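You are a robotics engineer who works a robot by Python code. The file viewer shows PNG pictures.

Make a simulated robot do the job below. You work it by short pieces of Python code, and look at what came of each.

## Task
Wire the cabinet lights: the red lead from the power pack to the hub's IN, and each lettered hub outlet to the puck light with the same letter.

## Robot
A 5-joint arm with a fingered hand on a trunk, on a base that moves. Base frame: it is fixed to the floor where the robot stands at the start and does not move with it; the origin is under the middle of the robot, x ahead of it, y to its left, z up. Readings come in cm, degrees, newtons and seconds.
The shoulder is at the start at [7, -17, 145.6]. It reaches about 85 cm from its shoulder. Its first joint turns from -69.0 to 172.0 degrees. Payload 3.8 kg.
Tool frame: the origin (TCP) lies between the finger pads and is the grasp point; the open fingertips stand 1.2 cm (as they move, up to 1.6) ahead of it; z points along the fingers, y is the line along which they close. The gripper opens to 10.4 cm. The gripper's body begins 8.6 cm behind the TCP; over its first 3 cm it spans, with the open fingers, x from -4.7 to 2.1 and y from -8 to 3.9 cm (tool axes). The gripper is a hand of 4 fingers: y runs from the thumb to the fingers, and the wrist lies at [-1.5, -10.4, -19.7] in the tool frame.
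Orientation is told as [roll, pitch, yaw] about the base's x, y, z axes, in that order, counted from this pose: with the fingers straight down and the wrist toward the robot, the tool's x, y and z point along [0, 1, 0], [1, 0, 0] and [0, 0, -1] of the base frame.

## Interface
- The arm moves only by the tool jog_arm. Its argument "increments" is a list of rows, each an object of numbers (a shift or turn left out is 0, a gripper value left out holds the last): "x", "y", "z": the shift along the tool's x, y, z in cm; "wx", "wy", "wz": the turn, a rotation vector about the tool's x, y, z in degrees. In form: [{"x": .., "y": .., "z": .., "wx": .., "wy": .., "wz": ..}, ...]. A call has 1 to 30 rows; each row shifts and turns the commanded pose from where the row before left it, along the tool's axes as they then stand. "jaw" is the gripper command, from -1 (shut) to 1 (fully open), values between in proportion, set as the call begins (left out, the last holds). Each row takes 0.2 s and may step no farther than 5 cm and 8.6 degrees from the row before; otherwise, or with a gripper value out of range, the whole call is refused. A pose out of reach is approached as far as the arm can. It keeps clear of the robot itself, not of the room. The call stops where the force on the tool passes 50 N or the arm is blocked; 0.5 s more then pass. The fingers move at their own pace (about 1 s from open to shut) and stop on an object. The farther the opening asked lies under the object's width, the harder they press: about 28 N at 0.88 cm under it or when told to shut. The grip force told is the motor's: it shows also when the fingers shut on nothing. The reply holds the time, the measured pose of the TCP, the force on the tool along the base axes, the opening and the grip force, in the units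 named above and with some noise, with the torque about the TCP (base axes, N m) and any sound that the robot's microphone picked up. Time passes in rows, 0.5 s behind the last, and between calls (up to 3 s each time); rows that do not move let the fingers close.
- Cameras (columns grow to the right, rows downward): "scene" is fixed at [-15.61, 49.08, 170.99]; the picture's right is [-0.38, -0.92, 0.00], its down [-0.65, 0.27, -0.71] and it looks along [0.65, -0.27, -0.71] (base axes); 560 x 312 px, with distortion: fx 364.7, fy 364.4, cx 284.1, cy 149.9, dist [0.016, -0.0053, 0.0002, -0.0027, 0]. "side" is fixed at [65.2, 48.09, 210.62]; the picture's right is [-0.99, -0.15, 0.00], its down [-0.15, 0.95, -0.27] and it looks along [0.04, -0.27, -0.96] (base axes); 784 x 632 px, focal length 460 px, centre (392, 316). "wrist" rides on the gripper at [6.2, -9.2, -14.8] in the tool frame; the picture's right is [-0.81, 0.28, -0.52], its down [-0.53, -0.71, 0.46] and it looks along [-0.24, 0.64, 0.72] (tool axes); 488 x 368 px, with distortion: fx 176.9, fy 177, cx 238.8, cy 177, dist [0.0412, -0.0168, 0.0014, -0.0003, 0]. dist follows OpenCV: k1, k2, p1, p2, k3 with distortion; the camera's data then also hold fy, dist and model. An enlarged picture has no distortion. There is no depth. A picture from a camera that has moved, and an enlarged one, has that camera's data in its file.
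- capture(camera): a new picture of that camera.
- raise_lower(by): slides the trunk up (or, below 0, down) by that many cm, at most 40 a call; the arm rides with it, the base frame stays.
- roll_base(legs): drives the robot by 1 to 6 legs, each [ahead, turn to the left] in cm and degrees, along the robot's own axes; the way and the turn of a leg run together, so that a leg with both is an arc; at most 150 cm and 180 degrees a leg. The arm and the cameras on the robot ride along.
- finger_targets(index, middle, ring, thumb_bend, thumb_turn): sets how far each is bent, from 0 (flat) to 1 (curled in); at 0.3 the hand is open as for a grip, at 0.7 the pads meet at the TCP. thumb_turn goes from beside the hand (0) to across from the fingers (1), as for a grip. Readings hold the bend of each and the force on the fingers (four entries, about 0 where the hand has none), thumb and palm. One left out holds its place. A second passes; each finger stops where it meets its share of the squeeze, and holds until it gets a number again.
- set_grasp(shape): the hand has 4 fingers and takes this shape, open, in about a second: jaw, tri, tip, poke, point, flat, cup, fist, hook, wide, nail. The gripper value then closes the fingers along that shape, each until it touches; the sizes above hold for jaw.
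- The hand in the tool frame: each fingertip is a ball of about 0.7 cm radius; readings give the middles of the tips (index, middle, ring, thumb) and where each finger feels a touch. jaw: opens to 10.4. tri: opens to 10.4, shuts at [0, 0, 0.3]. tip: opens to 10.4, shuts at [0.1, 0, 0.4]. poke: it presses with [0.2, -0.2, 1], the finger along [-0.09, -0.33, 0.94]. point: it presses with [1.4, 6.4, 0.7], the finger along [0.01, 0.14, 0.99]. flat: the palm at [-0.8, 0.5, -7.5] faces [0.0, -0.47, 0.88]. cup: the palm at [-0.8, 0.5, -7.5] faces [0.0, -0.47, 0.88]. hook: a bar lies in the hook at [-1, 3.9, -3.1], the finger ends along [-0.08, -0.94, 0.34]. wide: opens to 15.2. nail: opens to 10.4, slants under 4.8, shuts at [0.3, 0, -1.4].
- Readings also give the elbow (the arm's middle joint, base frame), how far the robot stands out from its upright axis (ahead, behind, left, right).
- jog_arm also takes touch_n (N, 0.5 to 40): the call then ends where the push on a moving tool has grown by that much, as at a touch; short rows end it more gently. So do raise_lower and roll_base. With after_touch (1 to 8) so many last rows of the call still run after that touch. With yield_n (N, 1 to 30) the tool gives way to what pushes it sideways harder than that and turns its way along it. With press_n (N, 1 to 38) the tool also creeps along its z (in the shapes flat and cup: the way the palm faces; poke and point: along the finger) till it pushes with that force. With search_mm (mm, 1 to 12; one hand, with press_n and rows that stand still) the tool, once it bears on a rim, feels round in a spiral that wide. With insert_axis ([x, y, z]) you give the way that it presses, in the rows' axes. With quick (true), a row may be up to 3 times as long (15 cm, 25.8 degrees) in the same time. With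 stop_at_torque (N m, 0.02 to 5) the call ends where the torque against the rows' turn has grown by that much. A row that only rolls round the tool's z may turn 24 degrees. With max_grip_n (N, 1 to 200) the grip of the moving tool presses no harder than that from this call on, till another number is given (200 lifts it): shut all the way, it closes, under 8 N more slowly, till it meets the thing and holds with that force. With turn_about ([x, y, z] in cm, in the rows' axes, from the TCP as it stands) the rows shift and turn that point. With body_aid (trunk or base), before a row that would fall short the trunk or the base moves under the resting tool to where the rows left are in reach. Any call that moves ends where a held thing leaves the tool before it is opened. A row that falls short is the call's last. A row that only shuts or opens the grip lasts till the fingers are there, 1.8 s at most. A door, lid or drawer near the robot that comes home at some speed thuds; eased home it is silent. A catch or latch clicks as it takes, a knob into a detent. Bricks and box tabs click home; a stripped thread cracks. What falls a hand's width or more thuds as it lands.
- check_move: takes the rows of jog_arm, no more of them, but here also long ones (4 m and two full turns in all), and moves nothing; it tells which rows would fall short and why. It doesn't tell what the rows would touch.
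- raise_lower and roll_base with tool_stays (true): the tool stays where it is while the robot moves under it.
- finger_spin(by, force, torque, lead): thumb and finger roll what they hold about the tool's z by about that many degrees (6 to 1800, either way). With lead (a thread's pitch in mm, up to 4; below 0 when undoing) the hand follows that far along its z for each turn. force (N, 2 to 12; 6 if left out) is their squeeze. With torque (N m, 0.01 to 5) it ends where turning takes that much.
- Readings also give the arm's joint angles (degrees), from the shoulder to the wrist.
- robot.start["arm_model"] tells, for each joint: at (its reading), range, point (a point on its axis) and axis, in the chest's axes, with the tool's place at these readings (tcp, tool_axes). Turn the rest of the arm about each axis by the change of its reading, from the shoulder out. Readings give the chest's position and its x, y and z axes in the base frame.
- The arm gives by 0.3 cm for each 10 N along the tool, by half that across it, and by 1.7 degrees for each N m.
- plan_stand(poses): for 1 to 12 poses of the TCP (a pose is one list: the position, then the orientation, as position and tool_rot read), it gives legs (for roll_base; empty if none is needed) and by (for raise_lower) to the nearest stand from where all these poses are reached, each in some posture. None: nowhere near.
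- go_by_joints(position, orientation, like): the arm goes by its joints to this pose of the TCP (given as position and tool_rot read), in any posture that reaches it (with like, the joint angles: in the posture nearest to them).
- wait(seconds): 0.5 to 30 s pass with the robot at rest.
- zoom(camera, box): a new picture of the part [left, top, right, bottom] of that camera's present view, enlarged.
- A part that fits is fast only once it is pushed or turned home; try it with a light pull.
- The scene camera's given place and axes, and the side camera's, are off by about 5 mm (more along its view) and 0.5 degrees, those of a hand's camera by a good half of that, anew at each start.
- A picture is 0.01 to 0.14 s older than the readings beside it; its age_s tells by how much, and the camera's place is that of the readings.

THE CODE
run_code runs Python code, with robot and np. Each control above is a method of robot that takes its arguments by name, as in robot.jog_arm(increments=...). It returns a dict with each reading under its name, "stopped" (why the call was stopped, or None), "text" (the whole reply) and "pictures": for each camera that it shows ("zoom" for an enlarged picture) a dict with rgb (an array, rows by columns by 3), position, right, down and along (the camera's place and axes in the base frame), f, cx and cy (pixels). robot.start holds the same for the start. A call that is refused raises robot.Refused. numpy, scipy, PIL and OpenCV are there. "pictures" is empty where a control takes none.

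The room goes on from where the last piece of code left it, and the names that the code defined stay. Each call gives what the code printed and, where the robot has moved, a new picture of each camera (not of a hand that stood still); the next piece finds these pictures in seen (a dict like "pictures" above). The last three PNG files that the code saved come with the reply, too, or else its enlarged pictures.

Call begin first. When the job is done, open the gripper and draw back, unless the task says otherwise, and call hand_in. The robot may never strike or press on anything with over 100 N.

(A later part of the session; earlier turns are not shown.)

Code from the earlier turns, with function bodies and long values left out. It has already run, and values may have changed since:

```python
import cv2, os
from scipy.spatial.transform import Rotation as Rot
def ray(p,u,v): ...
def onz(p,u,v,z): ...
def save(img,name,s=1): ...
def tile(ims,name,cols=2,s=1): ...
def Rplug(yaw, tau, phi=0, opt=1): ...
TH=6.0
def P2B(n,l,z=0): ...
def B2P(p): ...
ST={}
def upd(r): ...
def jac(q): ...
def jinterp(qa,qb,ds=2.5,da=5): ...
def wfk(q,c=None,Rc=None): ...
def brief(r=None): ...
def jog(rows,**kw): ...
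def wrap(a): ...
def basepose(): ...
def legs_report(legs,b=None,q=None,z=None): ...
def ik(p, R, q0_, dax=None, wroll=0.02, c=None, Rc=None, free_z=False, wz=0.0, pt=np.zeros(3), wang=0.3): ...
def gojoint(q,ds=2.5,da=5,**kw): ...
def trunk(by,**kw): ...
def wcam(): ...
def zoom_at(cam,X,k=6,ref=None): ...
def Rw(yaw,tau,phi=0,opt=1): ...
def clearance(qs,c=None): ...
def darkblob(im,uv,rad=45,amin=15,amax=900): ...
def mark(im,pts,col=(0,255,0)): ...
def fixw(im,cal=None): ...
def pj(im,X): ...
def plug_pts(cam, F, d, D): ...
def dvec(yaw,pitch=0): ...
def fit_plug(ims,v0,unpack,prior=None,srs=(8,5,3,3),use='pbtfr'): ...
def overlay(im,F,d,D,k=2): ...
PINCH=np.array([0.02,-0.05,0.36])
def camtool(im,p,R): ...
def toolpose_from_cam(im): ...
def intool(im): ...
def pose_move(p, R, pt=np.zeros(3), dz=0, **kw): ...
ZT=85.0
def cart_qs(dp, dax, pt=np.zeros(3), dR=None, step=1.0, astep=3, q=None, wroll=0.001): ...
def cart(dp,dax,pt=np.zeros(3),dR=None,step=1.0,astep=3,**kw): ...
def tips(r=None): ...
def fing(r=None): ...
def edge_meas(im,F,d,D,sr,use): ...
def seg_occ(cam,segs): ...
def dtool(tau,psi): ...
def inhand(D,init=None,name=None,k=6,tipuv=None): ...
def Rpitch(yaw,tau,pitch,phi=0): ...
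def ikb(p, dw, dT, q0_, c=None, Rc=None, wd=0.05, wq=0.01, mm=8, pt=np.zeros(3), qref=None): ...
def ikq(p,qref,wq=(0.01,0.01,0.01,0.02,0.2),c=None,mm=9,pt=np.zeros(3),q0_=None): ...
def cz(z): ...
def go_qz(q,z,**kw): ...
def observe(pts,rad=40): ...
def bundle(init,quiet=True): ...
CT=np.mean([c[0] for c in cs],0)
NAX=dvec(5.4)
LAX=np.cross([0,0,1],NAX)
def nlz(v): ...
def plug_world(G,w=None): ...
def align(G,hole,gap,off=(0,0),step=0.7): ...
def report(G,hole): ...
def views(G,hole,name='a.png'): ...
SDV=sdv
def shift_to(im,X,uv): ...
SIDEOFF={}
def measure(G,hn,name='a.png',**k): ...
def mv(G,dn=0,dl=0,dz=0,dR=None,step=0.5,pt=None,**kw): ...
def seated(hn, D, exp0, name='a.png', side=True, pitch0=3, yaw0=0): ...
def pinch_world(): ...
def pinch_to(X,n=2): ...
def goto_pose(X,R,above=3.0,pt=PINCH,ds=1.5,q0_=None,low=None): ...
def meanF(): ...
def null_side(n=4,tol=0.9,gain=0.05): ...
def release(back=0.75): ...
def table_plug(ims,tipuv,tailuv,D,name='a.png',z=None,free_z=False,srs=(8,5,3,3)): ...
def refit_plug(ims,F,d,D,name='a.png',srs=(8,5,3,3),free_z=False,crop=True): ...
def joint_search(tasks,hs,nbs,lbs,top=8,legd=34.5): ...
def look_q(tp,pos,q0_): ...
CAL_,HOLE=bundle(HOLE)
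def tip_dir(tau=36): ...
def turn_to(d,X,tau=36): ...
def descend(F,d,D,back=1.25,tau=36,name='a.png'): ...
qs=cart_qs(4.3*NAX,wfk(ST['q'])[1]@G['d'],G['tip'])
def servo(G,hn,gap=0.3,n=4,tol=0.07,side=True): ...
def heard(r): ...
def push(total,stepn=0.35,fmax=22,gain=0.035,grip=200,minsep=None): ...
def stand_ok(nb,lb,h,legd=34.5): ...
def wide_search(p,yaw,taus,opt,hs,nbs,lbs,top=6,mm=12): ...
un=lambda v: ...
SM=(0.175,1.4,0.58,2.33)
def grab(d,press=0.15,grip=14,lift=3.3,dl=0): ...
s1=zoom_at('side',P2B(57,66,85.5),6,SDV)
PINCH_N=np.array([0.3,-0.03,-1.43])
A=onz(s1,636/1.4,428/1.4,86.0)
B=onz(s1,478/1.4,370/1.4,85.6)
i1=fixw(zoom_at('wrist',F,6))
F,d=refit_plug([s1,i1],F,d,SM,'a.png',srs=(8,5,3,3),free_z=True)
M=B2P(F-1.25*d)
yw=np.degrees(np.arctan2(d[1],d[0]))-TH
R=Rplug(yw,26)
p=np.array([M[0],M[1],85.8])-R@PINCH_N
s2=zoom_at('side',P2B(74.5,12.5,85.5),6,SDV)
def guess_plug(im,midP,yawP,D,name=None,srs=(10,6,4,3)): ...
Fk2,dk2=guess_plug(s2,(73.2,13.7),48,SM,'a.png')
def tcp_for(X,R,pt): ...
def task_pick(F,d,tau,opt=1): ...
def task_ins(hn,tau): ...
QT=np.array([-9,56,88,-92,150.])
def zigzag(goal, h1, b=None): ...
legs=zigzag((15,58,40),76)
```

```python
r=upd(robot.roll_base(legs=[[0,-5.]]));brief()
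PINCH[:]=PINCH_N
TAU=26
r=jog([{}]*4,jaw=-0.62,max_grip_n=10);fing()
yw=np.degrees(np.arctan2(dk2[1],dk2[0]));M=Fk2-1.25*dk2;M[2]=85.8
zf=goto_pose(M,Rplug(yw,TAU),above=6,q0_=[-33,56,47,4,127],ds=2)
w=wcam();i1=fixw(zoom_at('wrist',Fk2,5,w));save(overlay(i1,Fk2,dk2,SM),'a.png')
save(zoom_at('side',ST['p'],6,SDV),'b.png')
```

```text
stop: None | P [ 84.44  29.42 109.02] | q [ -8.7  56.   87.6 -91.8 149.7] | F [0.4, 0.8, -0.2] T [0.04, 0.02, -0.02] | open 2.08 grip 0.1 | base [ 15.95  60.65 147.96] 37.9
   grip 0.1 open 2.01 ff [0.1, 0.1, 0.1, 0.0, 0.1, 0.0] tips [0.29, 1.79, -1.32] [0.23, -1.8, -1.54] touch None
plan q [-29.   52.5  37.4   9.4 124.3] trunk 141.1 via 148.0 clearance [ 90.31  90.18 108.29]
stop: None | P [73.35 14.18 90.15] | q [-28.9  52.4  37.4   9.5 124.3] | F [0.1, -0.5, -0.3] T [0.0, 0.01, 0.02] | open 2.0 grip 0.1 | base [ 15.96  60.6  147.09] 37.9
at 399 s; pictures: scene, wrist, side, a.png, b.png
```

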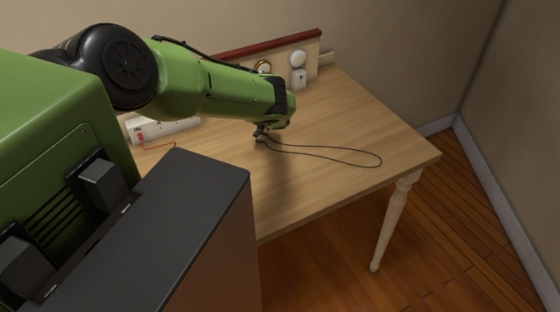

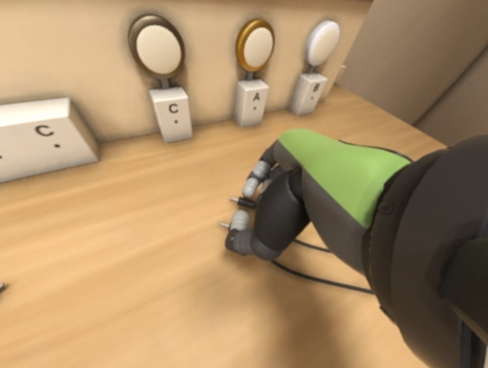

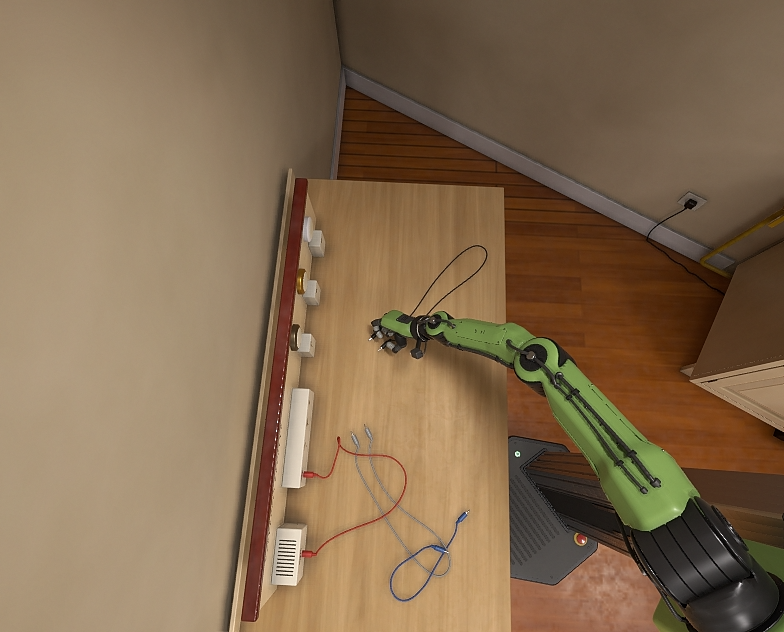

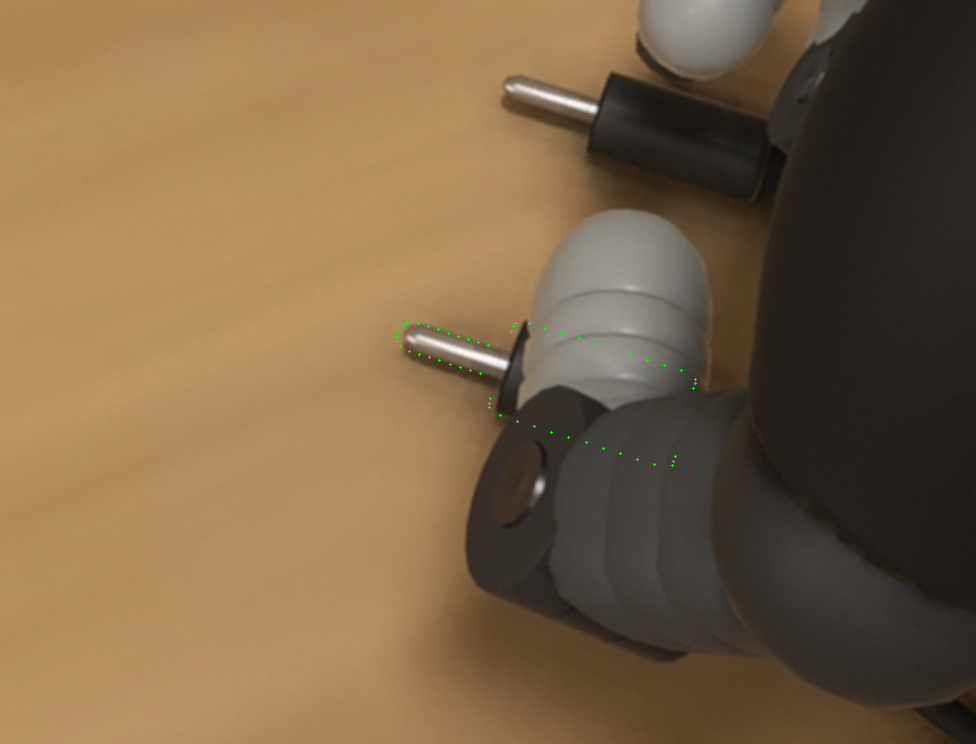

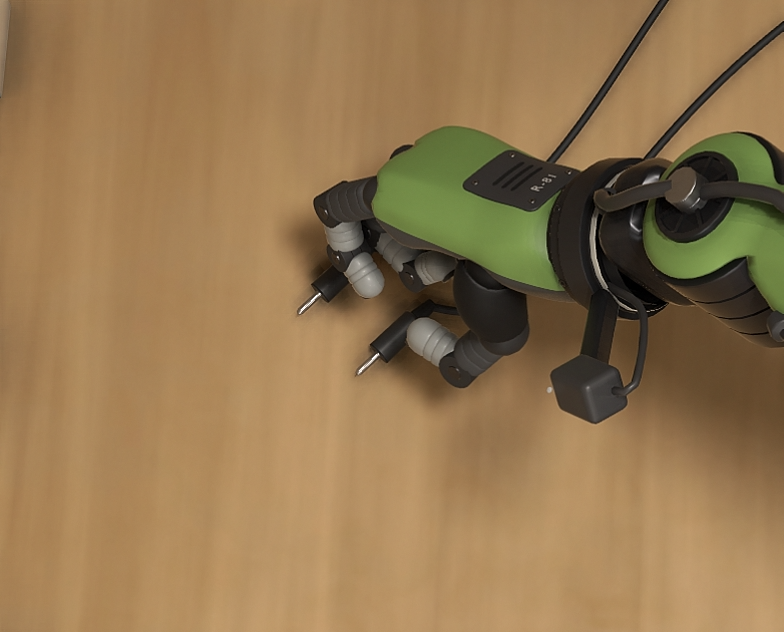

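```python
HOLE['C']=HOLE['A']+15*LAX
th=observe({k:HOLE[k] for k in ('C','A','B','hC')});tile(th,'b.png',4,0.8)
def thumb_segs(r=None):
    r=ST['r'] if r is None else r;tt=np.array(r['fingertips'][3])
    if r['shape']=='nail': return [(tt,tt+[0,-2.2,-0.4],0.85),(tt+[0,-2.2,-0.4],np.array([0,-4.5,-5.5]),1.2),(np.array([0,-4.3,-5.5]),np.array([0,-3.8,-9.]),2.0)]
    return [(tt,tt+[0,-1.3,-1.5],1.0),(tt+[0,-1.3,-1.5],np.array([0,-3.5,-5.]),1.4),(np.array([0,-3.5,-5.]),np.array([0,-3.5,-9.]),2.0)]
def index_segs(r=None):
    r=ST['r'] if r is None else r;ti=np.array(r['fingertips'][0])
    return [(ti,ti+([0,1.6,-0.8] if r['shape']=='nail' else [0,1,-1.5]),0.75)]
def wsegs(segs,p,R): return [(p+R@a,p+R@b,r) for a,b,r in segs]
def at_table(F,d,D,tau,name='a.png'):
    r=ST['r'];w=wcam();i=fixw(zoom_at('wrist',F,6,w));p,R=toolpose_from_cam(w)
    i['occ']=seg_occ(i['position'],wsegs(thumb_segs(),p,R))
    F2,d2=refit_plug([i],F,d,D,None,srs=(12,8,5,3));save(overlay(i,F2,d2,D),name)
    e=(p+R@PINCH)-F2;sv=np.cross([0,0,1],d2);dt=R@dtool(tau,0)
    print('pinch behind front %.2f, left %.2f, above axis %.2f, yaw err %.1f, roll %.1f'%(-e@d2,e@sv,e[2],np.degrees(dt@sv),np.degrees(-R[2,1])))
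    return F2,d2
def descend(F,d,D,back=1.25,tau=36,name='a.png'):
    X=F-back*d;X[2]=ZT+2.4
    dz=X[2]-pinch_world()[2]
    if abs(dz)>0.3: trunk(dz,touch_n=3)
    X[2]=pinch_world()[2];turn_to(d,X,tau)
    e=X-pinch_world();e[2]=0
    if np.linalg.norm(e)>0.12: cart(e,d,pt=PINCH)
    r=trunk(-2.2,touch_n=2);print('touch:',r['stopped'],'tips z',tips()[:,2],r.get('touch'),r['finger forces'])
    return at_table(F,d,D,tau,name)
F,d=descend(Fk2-0.1*dk2,dk2,SM,tau=TAU)
save(zoom_at('side',ST['p'],6,SDV)['rgb'][200:430,260:540],'c.png',3)
```

```text
touch: the force on the tool changed by as much as was asked; the commanded pose is now the measured one tips z [85.64 85.86] [None, None, None, [-0.16, -2.0, -0.8]] [0.1, 0.1, 0.0, 0.0, 1.4, 0.0]
plug mid [71.3  21.62 85.61] P [73.17 14.05 85.61] yaw base 52.3 P 46.3 pitch -0.0 res 0.25
pinch behind front 1.35, left -0.02, above axis 0.11, yaw err -0.2, roll 0.2
at 405 s; pictures: scene, wrist, side, b.png, a.png, c.png
```

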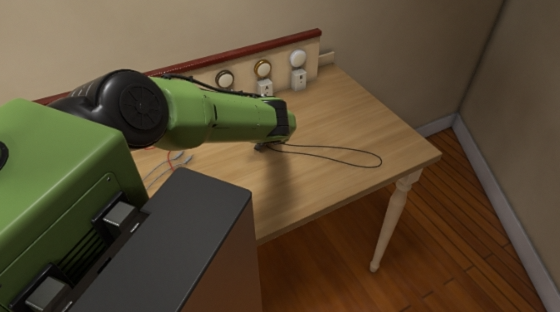

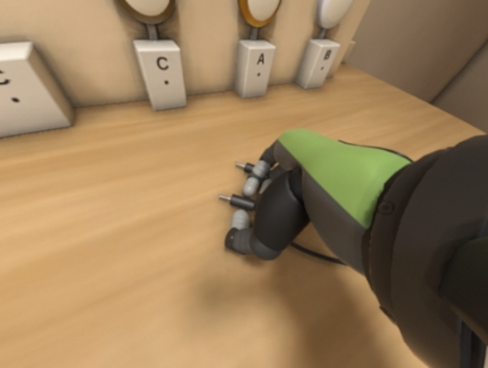

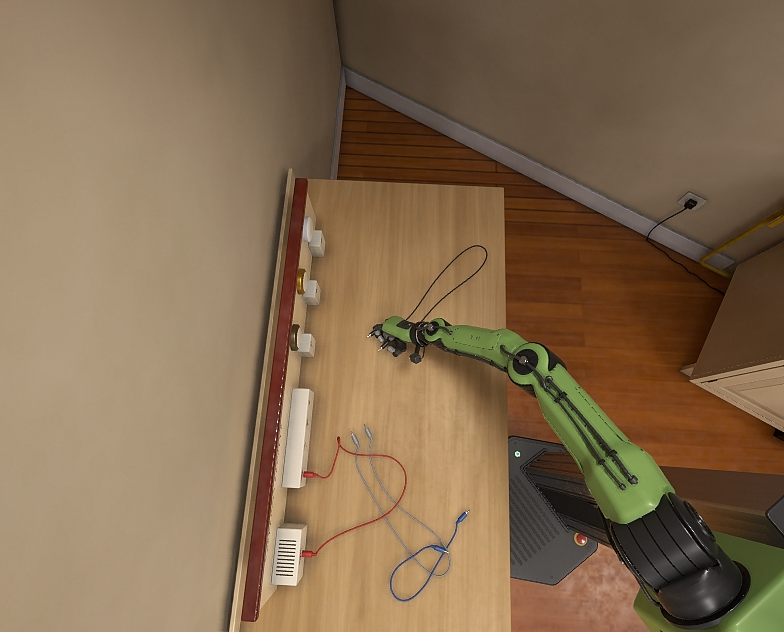

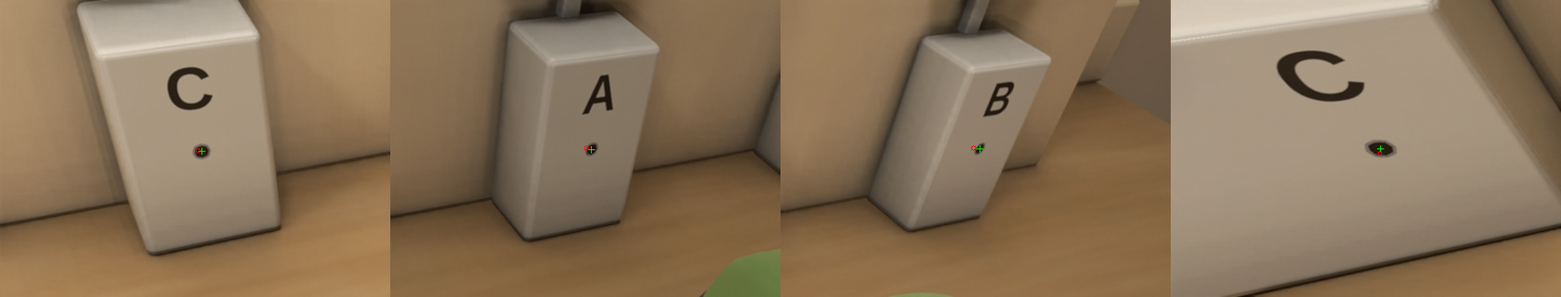

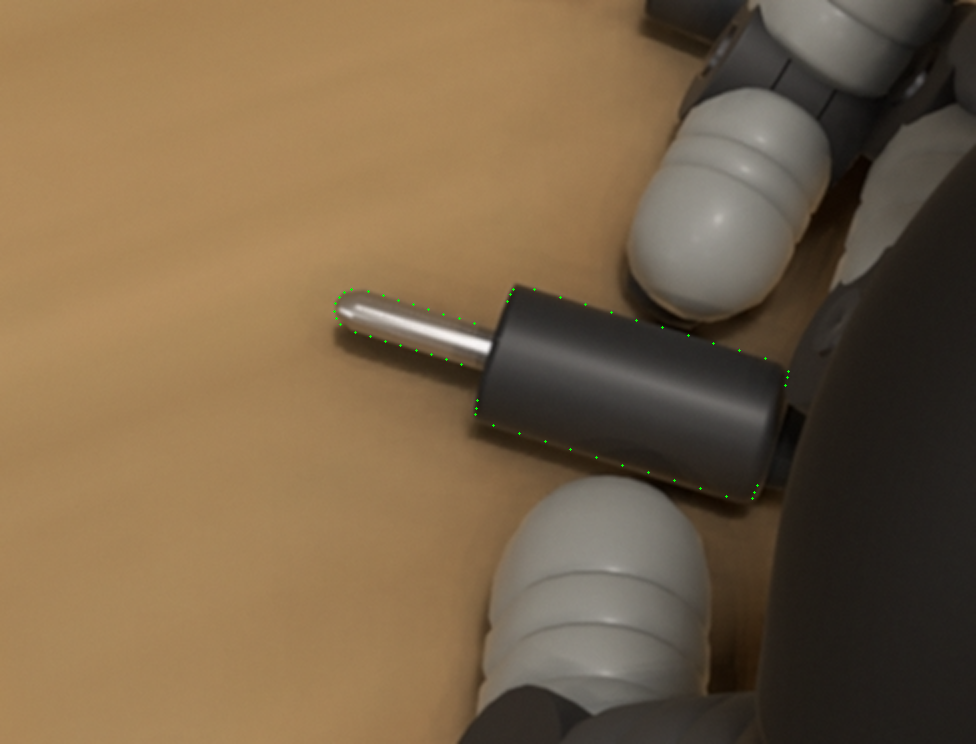

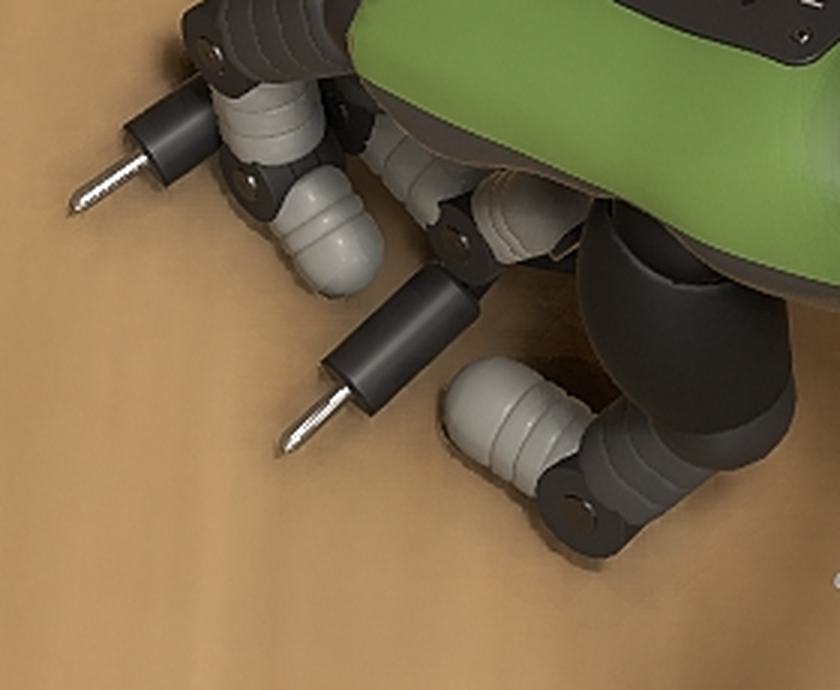

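```python
def inhand(D,init=None,name=None,k=6,tau0=None):
    r=ST['r'];ti,tt=np.array(r['fingertips'][0]),np.array(r['fingertips'][3]);mid=(ti+tt)/2+[0,0.05,0]
    w=wcam();d0=dtool(TAU if tau0 is None else tau0,0) if init is None else init['d'];F0=mid+d0*1.3 if init is None else init['F']
    im=intool(zoom_at('wrist',ST['p']+ST['R']@(F0+0.0*d0),k,w))
    im['occ']=seg_occ(CT,thumb_segs())
    un=lambda v:(v[:3],dtool(v[3],v[4]),D)
    psi0=0 if init is None else init['psi']
    def prior(v):
        F,d,_=un(v);e=mid-F;e=e-(e@d)*d
        return [e[1]/0.06,(e@np.cross(d,[0,1,0]))/0.25,(v[4]-psi0)/1.0]
    v0=[*F0,np.degrees(np.arctan2(d0[2],d0[0])),psi0]
    v,e=fit_plug([im],v0,un,prior,srs=(14,10,6,4,3,3))
    F,d,_=un(v);g=dict(F=F,d=d,psi=v[4],tau=v[3],tip=F+d*D[1],D=D,im=im)
    e_=mid-F;print('in hand: F',F,'tau %.1f psi %.1f'%(v[3],v[4]),'res %.2f'%e,'pinch behind front %.2f'%(-e_@d),'off axis',(e_-(e_@d)*d),'tip px',pj(im,g['tip'])[0]-[im['cx'],im['cy']])
    if name: save(overlay(im,F,d,D),name)
    return g
r=jog([{}]*7,jaw=-1,max_grip_n=12);brief();fing();print(tips())
r=trunk(2);brief();fing()
G=inhand(SM,name='a.png')
for k in range(2):
    upd(robot.wait(seconds=10));fing();G1=inhand(SM,G,name='b.png')
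save(zoom_at('side',ST['p'],6,SDV)['rgb'][200:430,260:540],'c.png',3)
```

```text
stop: None | P [73.21 14.05 84.33] | q [-30.1  52.8  38.9   8.  125.3] | F [-0.2, -1.0, 1.6] T [0.02, -0.01, 0.04] | open 0.65 grip 4.5 | base [ 15.83  60.57 141.17] 37.9
   grip 4.5 open 0.65 ff [5.7, 0.0, 0.0, 0.0, 5.4, 0.0] tips [0.42, 0.9, -1.41] [0.27, -1.32, -1.55] touch [[0.38, 0.43, -1.29], None, None, [0.21, -0.64, -1.32]]
[[71.91 20.89 85.78]
 [70.05 22.1  85.85]]
stop: None | P [73.18 14.16 86.43] | q [-30.7  53.1  39.7   7.6 125.9] | F [0.5, -0.8, 0.1] T [0.01, -0.01, -0.02] | open 0.63 grip 5.2 | base [ 16.07  60.64 142.92] 37.9
   grip 5.2 open 0.63 ff [4.4, 0.0, 0.0, 0.0, 4.6, 0.0] tips [0.42, 0.9, -1.41] [0.27, -1.32, -1.55] touch [[0.29, 0.51, -1.39], None, None, [0.17, -0.71, -1.33]]
in hand: F [ 1.45 -0.21 -0.52] tau 26.0 psi 0.2 res 0.50 pinch behind front 1.42 off axis [ 0.17  0.05 -0.34] tip px [-132.95  122.69]
   grip 5.3 open 0.63 ff [4.5, 0.1, 0.0, 0.1, 4.5, 0.1] tips [0.42, 0.9, -1.41] [0.27, -1.32, -1.55] touch [[0.29, 0.49, -1.27], None, None, [0.26, -0.72, -1.29]]
in hand: F [ 1.45 -0.2  -0.51] tau 26.1 psi 0.2 res 0.48 pinch behind front 1.41 off axis [ 0.17  0.05 -0.35] tip px [-134.3   124.32]
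   grip 5.5 open 0.63 ff [4.5, 0.0, 0.0, 0.0, 4.4, 0.0] tips [0.42, 0.9, -1.41] [0.27, -1.32, -1.55] touch [[0.34, 0.41, -1.3], None, None, [0.22, -0.68, -1.19]]
in hand: F [ 1.44 -0.19 -0.5 ] tau 26.2 psi 0.2 res 0.52 pinch behind front 1.41 off axis [ 0.17  0.04 -0.35] tip px [-134.16  124.24]
at 428 s; pictures: scene, wrist, side, a.png, b.png, c.png
```

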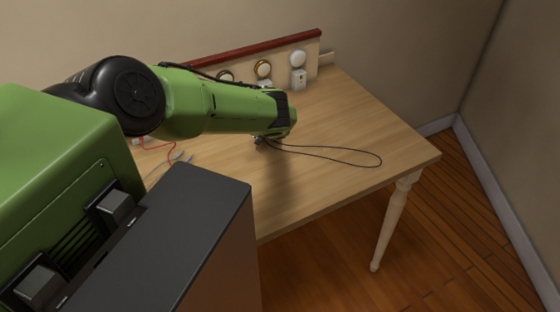

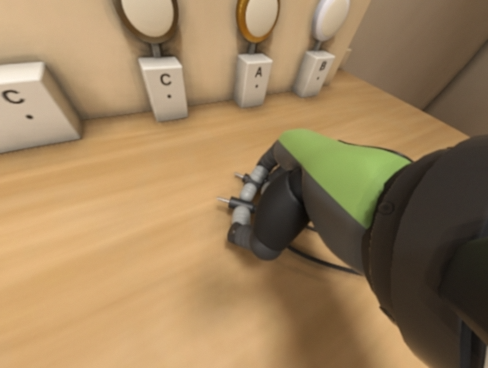

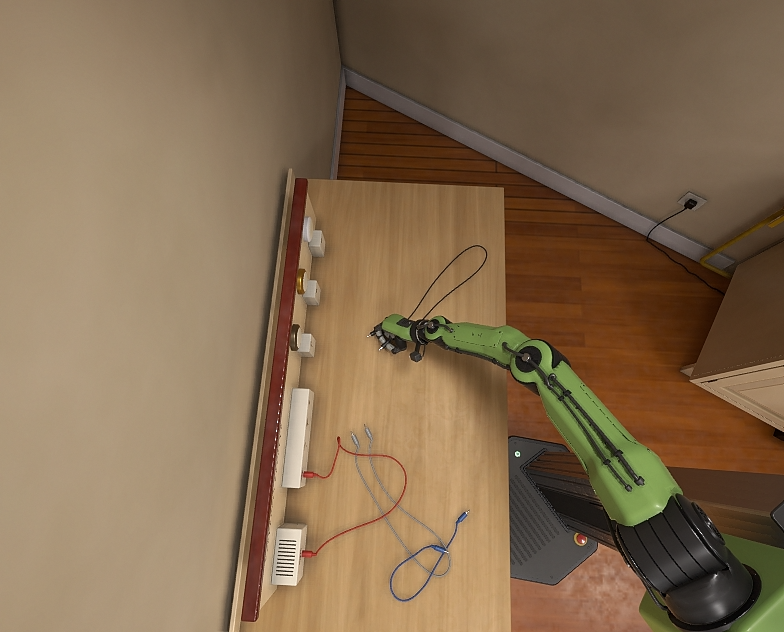

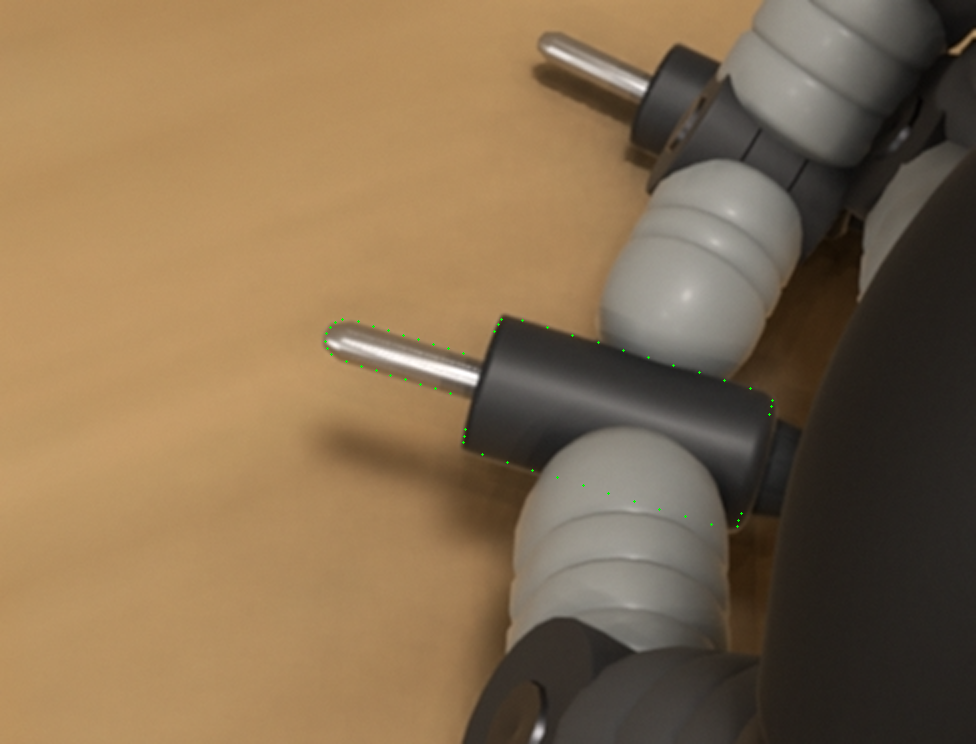

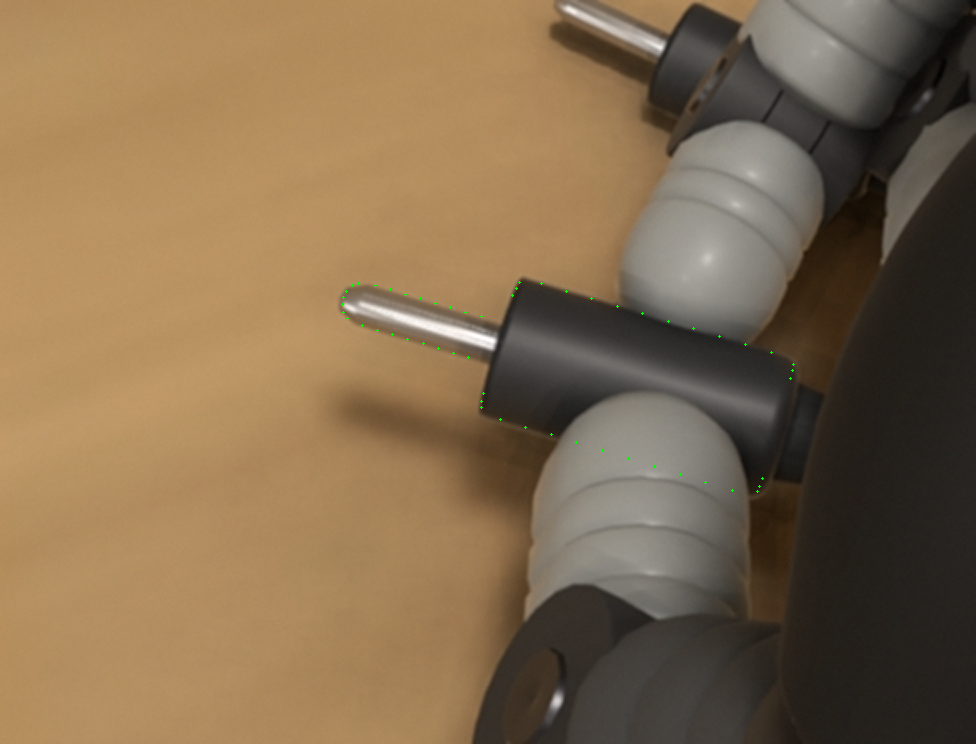

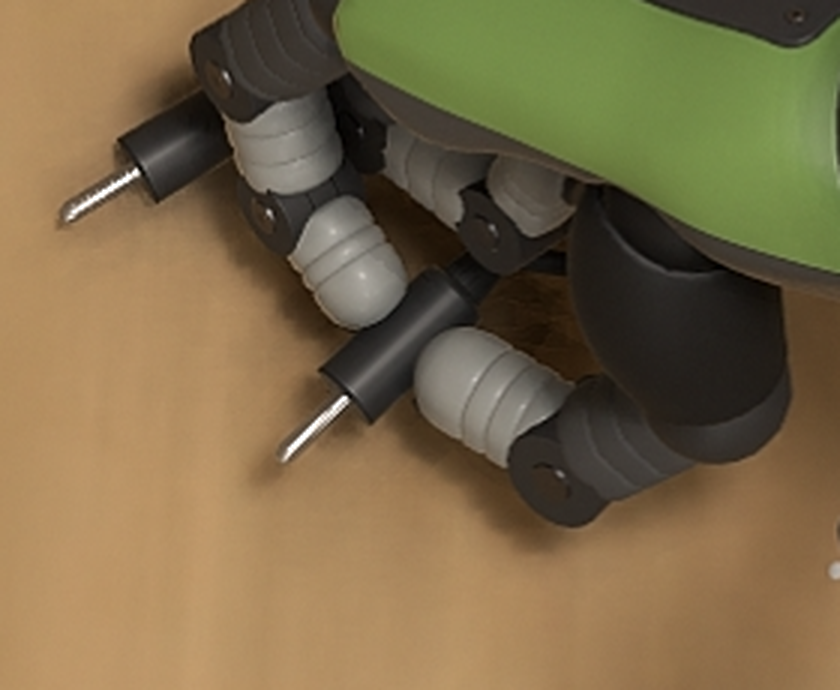

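```python
G=G1
def R_for(G,phi=0):
    R=Rplug(5.4,G['tau'],phi);a=R@G['d'];ax=np.cross(a,NAX);return Rot.from_rotvec(ax).as_matrix()@R
import inspect
def _measure(G,hn,name='a.png',side=True,find=True):
    hole=HOLE[hn];D=G['D'];w=wcam();p,R=toolpose_from_cam(w)
    im=fixw(zoom_at('wrist',p+R@G['F']+0.25*D[1]*NAX,6,w));uv=darkblob(im,pj(im,hole)[0],rad=16,amax=2500) if find else None
    if uv is not None: im=shift_to(im,hole,uv)
    oc=seg_occ(im['position'],wsegs(thumb_segs(),p,R))
    im['occ']=lambda P:oc(P) or (P-hole)@NAX>-0.05;ims=[im]
    if side:
        s=dict(zoom_at('side',hole-1.5*NAX,6,SDV))
        if hn not in SIDEOFF:
            g=cv2.GaussianBlur(cv2.cvtColor(s['rgb'],cv2.COLOR_RGB2GRAY).astype(np.float32),(0,0),0.7);u0=pj(s,hole)[0]
            x0,y0=np.round(u0).astype(int);win=g[y0-12:y0+13,x0-5:x0+9];bg=np.median(win);wt=np.clip(bg-win-0.10*bg,0,None)
            n,lab,st,ce=cv2.connectedComponentsWithStats((wt>0).astype(np.uint8));c0=np.array([7,12])
            i=1+np.argmin(np.linalg.norm(ce[1:]-c0,axis=1)+20*(st[1:,4]<3));wt=wt*(lab==i);yy,xx=np.indices(win.shape)
            SIDEOFF[hn]=np.array([x0-5+(wt*xx).sum()/wt.sum(),y0-12+(wt*yy).sum()/wt.sum()])-u0
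        s['cx']+=SIDEOFF[hn][0];s['cy']+=SIDEOFF[hn][1]
        oc2=seg_occ(s['position'],wsegs(thumb_segs()[:1]+index_segs(),p,R))
        s['occ']=lambda P:oc2(P) or (P-hole)@NAX>-0.05;ims.append(s)
    F0=p+R@G['F'];d0=R@G['d'];y0_=np.degrees(np.arctan2(d0[1],d0[0]));p0_=np.degrees(np.arcsin(d0[2]))
    un=lambda v:(v[:3],dvec(v[3],v[4]),D)
    v,e=fit_plug(ims,[*F0,y0_,p0_],un,lambda v:np.r_[(v[:3]-F0)/(0.3 if side else 0.1),(v[3]-y0_)/2,(v[4]-p0_)/2],srs=(6,4,3,2.5,2.5))
    F,d,_=un(v);G2=dict(G);G2.update(F=R.T@(F-p),d=R.T@d);G2['tip']=G2['F']+D[1]*G2['d'];G2['psi']=np.degrees(np.arcsin(G2['d'][1]));G2['tau']=np.degrees(np.arctan2(G2['d'][2],G2['d'][0]))
    tip=F+D[1]*d;dd=nlz(d)
    print('measured tip-hole',nlz(tip-hole),'yaw %.1f pitch %.1f res %.2f'%(np.degrees(dd[1]),np.degrees(dd[2]),e),'| in hand F',G2['F'],'tau %.1f psi %.1f'%(G2['tau'],G2['psi']),'| hole seen',uv is not None,SIDEOFF.get(hn))
    os_=[]
    for k,i in enumerate(ims):
        kk=2 if k==0 else 5;o=overlay(i,F,d,D,kk);x=(pj(i,hole)[0]+.5)*kk-.5;cv2.drawMarker(o,(int(x[0]),int(x[1])),(255,0,0),cv2.MARKER_CROSS,7,1)
        os_.append(o[100:650] if k==0 else o[316*5-275:316*5+275,392*5-330:392*5+430])
    if name: save(np.concatenate(os_,1),name,0.85)
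    return G2
zf=goto_pose(HOLE['hB']-2.0*NAX,R_for(G),above=0,pt=G['tip'],q0_=[15,47,70,-88,123],ds=1.5);fing()
G=inhand(SM,G)
e=align(G,HOLE['hB'],0.8);brief()
G=measure(G,'hB')
qs=cart_qs(2.9*NAX,wfk(ST['q'])[1]@G['d'],G['tip']);print(qs[-1],clearance(qs))
```

```text
plan q [  6.3  44.5  72.9 -82.9 130.5] trunk 133.8 via 142.9 clearance [ 91.96  84.76 102.52]
Traceback (most recent call last):
  File "code95", line 35, in <module>
    zf=goto_pose(HOLE['hB']-2.0*NAX,R_for(G),above=0,pt=G['tip'],q0_=[15,47,70,-88,123],ds=1.5);fing()
  File "code57", line 8, in goto_pose
    print('plan q',v[:5].round(1),'trunk',round(zf,1),'via',round(zgo,1),'clearance',cl);assert cl[0]<94.5 and cl[1]>86.5,cl
                                                                                                ^^^^^^^^^^^^^^^^^^^^^^^^^
AssertionError: [ 91.96  84.76 102.52]
at 428 s; pictures: none, as the robot has not moved
```

```python
HANDP=np.array([[0.3,0,-0.6],[0.3,4.3,-1.6],[0.3,-4.5,-1.2],[2.8,0,0.2],[8.5,-9.2,-14.8],[-3.8,3,-3.2],[2.4,4.5,-7],[-1.5,-10.4,-19.7]])
zf=goto_pose(HOLE['hB']-2.0*NAX,R_for(G),above=0,pt=G['tip'],q0_=[15,47,70,-88,123],ds=1.5,low=89.5);fing()
G=inhand(SM,G)
e=align(G,HOLE['hB'],0.8);brief()
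G=measure(G,'hB')
qs=cart_qs(2.9*NAX,wfk(ST['q'])[1]@G['d'],G['tip']);print(qs[-1],clearance(qs))
```

```text
plan q [  6.3  44.5  72.9 -82.9 130.5] trunk 133.8 via 145.9 clearance [ 89.65  89.5  105.51]
stop: None | P [86.87 36.15 88.09] | q [  6.4  44.4  72.7 -82.8 130.1] | F [-0.3, -0.1, -1.1] T [0.02, -0.02, 0.0] | open 0.63 grip 5.8 | base [ 15.95  60.47 134.08] 37.9
   grip 5.8 open 0.63 ff [4.2, 0.0, 0.0, 0.0, 4.2, 0.1] tips [0.42, 0.9, -1.41] [0.27, -1.32, -1.55] touch [[0.26, 0.44, -1.3], None, None, [0.22, -0.67, -1.28]]
in hand: F [ 1.49 -0.25 -0.57] tau 24.7 psi -0.2 res 0.37 pinch behind front 1.42 off axis [ 0.14  0.09 -0.31] tip px [-136.12  123.44]
tip-hole (n,l,z) [-0.95  0.22  0.04] yaw -0.7 pitch -0.6 roll 1 F [-0.26 -0.68 -0.9 ] stop None
stop: None | P [87.97 36.2  88.13] | q [ 11.   43.6  67.6 -82.8 127.4] | F [-0.2, -0.7, -0.9] T [0.02, 0.01, -0.03] | open 0.63 grip 5.1 | base [ 15.94  60.49 134.08] 37.9
measured tip-hole [-0.92  0.05 -0.45] yaw 1.7 pitch 0.1 res 0.25 | in hand F [ 1.31 -0.02 -0.1 ] tau 24.0 psi -2.6 | hole seen True [-0.69  3.33]
[ 18.32  42.87  57.6  -77.4  123.56] [ 93.58  88.83 105.65]
at 443 s; pictures: scene, wrist, side, a.png
```

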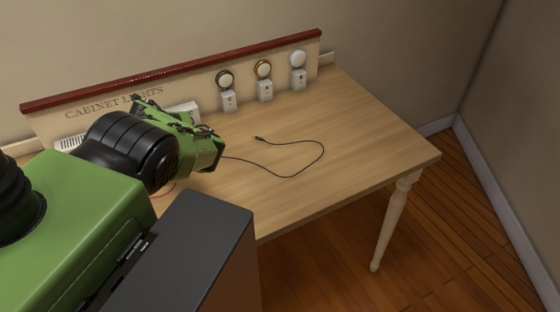

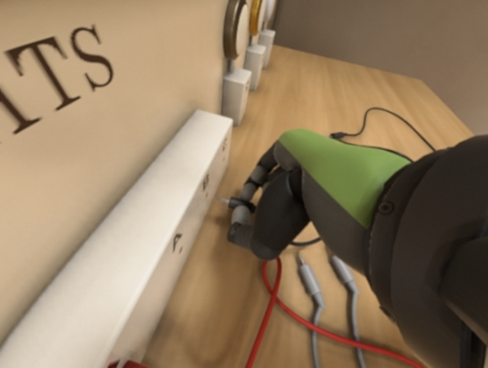

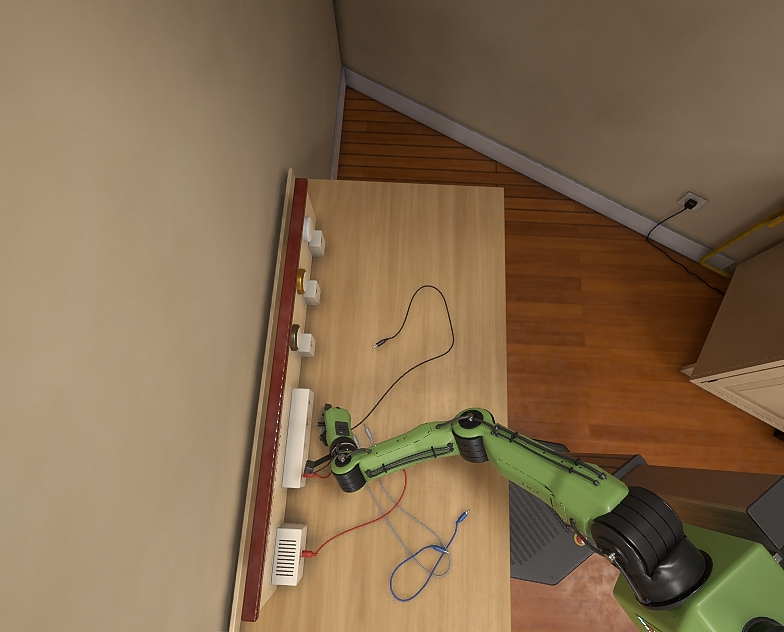

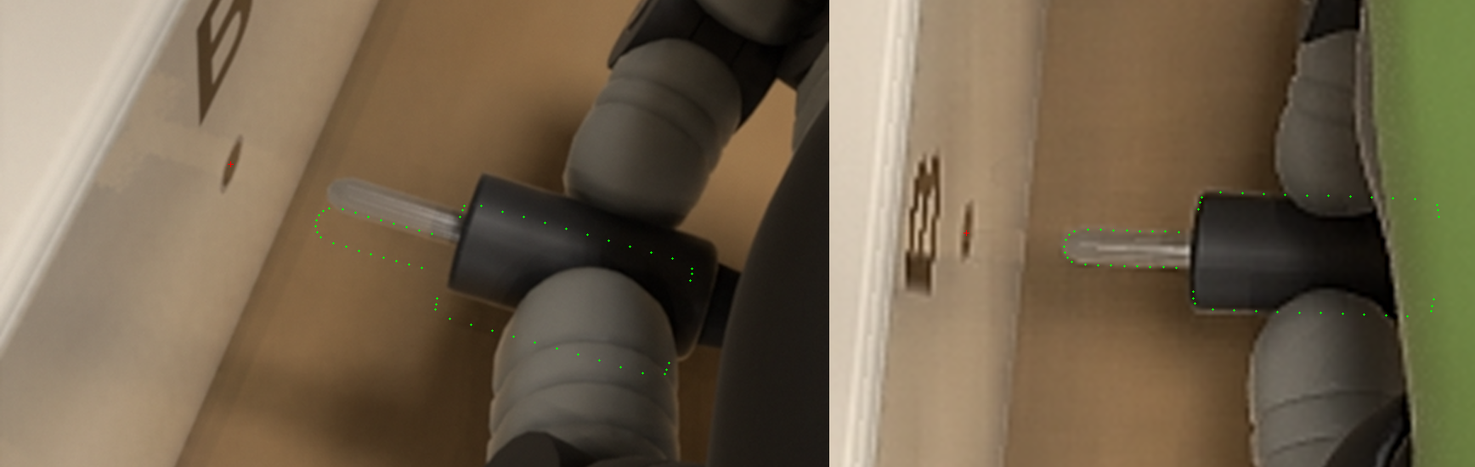

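```python
def measure(G,hn,name='a.png',side=True,find=True):
    hole=HOLE[hn];D=G['D'];w=wcam();p,R=toolpose_from_cam(w)
    im=fixw(zoom_at('wrist',p+R@G['F']+0.25*D[1]*NAX,6,w));uv=darkblob(im,pj(im,hole)[0],rad=22,amax=2500) if find else None
    dl=np.zeros(3)
    if uv is not None:
        o,dr=ray(im,*uv);dl=o+dr*((hole-o)@dr)-hole;im['position']=im['position']-dl;p=p-dl
    oc=seg_occ(im['position'],wsegs(thumb_segs(),p,R))
    im['occ']=lambda P:oc(P) or (P-hole)@NAX>-0.05;ims=[im]
    if side:
        s=dict(zoom_at('side',hole-1.5*NAX,6,SDV))
        if hn not in SIDEOFF:
            g=cv2.GaussianBlur(cv2.cvtColor(s['rgb'],cv2.COLOR_RGB2GRAY).astype(np.float32),(0,0),0.7);u0=pj(s,hole)[0]
            x0,y0=np.round(u0).astype(int);win=g[y0-12:y0+13,x0-5:x0+9];bg=np.median(win);wt=np.clip(bg-win-0.10*bg,0,None)
            n,lab,st,ce=cv2.connectedComponentsWithStats((wt>0).astype(np.uint8));c0=np.array([7,12])
            i=1+np.argmin(np.linalg.norm(ce[1:]-c0,axis=1)+20*(st[1:,4]<3));wt=wt*(lab==i);yy,xx=np.indices(win.shape)
            SIDEOFF[hn]=np.array([x0-5+(wt*xx).sum()/wt.sum(),y0-12+(wt*yy).sum()/wt.sum()])-u0
        s['cx']+=SIDEOFF[hn][0];s['cy']+=SIDEOFF[hn][1]
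        oc2=seg_occ(s['position'],wsegs(thumb_segs()[:1]+index_segs()+[(np.array([0.5,3,-7.5]),np.array([0.5,-3,-9.5]),1.8)],p,R))
        s['occ']=lambda P:oc2(P) or (P-hole)@NAX>-0.05;ims.append(s)
    F0=p+R@G['F'];d0=R@G['d'];y0_=np.degrees(np.arctan2(d0[1],d0[0]));p0_=np.degrees(np.arcsin(d0[2]))
    un=lambda v:(v[:3],dvec(v[3],v[4]),D)
    v,e=fit_plug(ims,[*F0,y0_,p0_],un,lambda v:np.r_[(v[:3]-F0)/(0.3 if side else 0.1),(v[3]-y0_)/2,(v[4]-p0_)/2],srs=(6,4,3,2.5,2.5))
    F,d,_=un(v);G2=dict(G);G2.update(F=R.T@(F-p),d=R.T@d);G2['tip']=G2['F']+D[1]*G2['d'];G2['psi']=np.degrees(np.arcsin(G2['d'][1]));G2['tau']=np.degrees(np.arctan2(G2['d'][2],G2['d'][0]))
    tip=F+D[1]*d;dd=nlz(d);G2['err']=nlz(tip-hole);G2['dw']=d
    print('measured tip-hole',G2['err'],'yaw %.1f pitch %.1f res %.2f'%(np.degrees(dd[1]),np.degrees(dd[2]),e),'| in hand F',G2['F'],'tau %.1f psi %.1f'%(G2['tau'],G2['psi']),'| hole seen',uv is not None,nlz(dl))
    os_=[]
    for k,i in enumerate(ims):
        kk=2 if k==0 else 5;o=overlay(i,F,d,D,kk);x=(pj(i,hole)[0]+.5)*kk-.5;cv2.drawMarker(o,(int(x[0]),int(x[1])),(255,0,0),cv2.MARKER_CROSS,7,1)
        os_.append(o[100:650] if k==0 else o[316*5-275:316*5+275,392*5-330:392*5+430])
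    if name: save(np.concatenate(os_,1),name,0.85)
    return G2
G=inhand(SM);G=measure(G,'hB','b.png')
G=servo(G,'hB',gap=0.3,tol=0.06)
```

```text
in hand: F [ 1.46 -0.2  -0.5 ] tau 26.0 psi -0.2 res 0.40 pinch behind front 1.43 off axis [ 0.17  0.04 -0.36] tip px [-133.86  123.31]
measured tip-hole [-1.02  0.04  0.18] yaw 0.0 pitch -0.4 res 0.26 | in hand F [ 1.49 -0.28 -0.59] tau 24.5 psi -0.9 | hole seen True [ 0.07  0.21 -0.11]
  moved: stop None | F [ 0.66 -0.46  0.9 ] | TCP [88.63 36.96 87.92] grip 5.6 
measured tip-hole [-0.12 -0.03 -0.07] yaw 0.3 pitch -0.5 res 0.25 | in hand F [ 1.44 -0.19 -0.46] tau 24.8 psi -1.1 | hole seen True [ 0.06  0.17 -0.09]
  moved: stop None | F [-0.06  0.41 -0.7 ] | TCP [88.31 36.91 87.97] grip 5.5 
measured tip-hole [-0.41 -0.07  0.27] yaw -1.1 pitch -1.3 res 0.25 | in hand F [ 1.55 -0.43 -0.82] tau 26.8 psi 0.4 | hole seen True [ 0.07  0.23 -0.11]
  moved: stop None | F [ 0.08 -0.21  0.8 ] | TCP [88.32 36.86 87.51] grip 5.6 
measured tip-hole [-0.42 -0.05 -0.26] yaw 1.1 pitch 1.6 res 0.26 | in hand F [ 1.46 -0.22 -0.5 ] tau 24.9 psi -0.7 | hole seen True [ 0.14  0.11 -0.03]
  moved: stop None | F [0.03 0.3  0.3 ] | TCP [88.52 37.2  87.8 ] grip 5.2 
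measured tip-hole [-0.29  0.12 -0.17] yaw 0.7 pitch 0.7 res 0.26 | in hand F [ 1.43 -0.16 -0.41] tau 24.4 psi -1.2 | hole seen True [ 0.14  0.05 -0.  ]
at 446 s; pictures: scene, wrist, side, b.png, a.png
```

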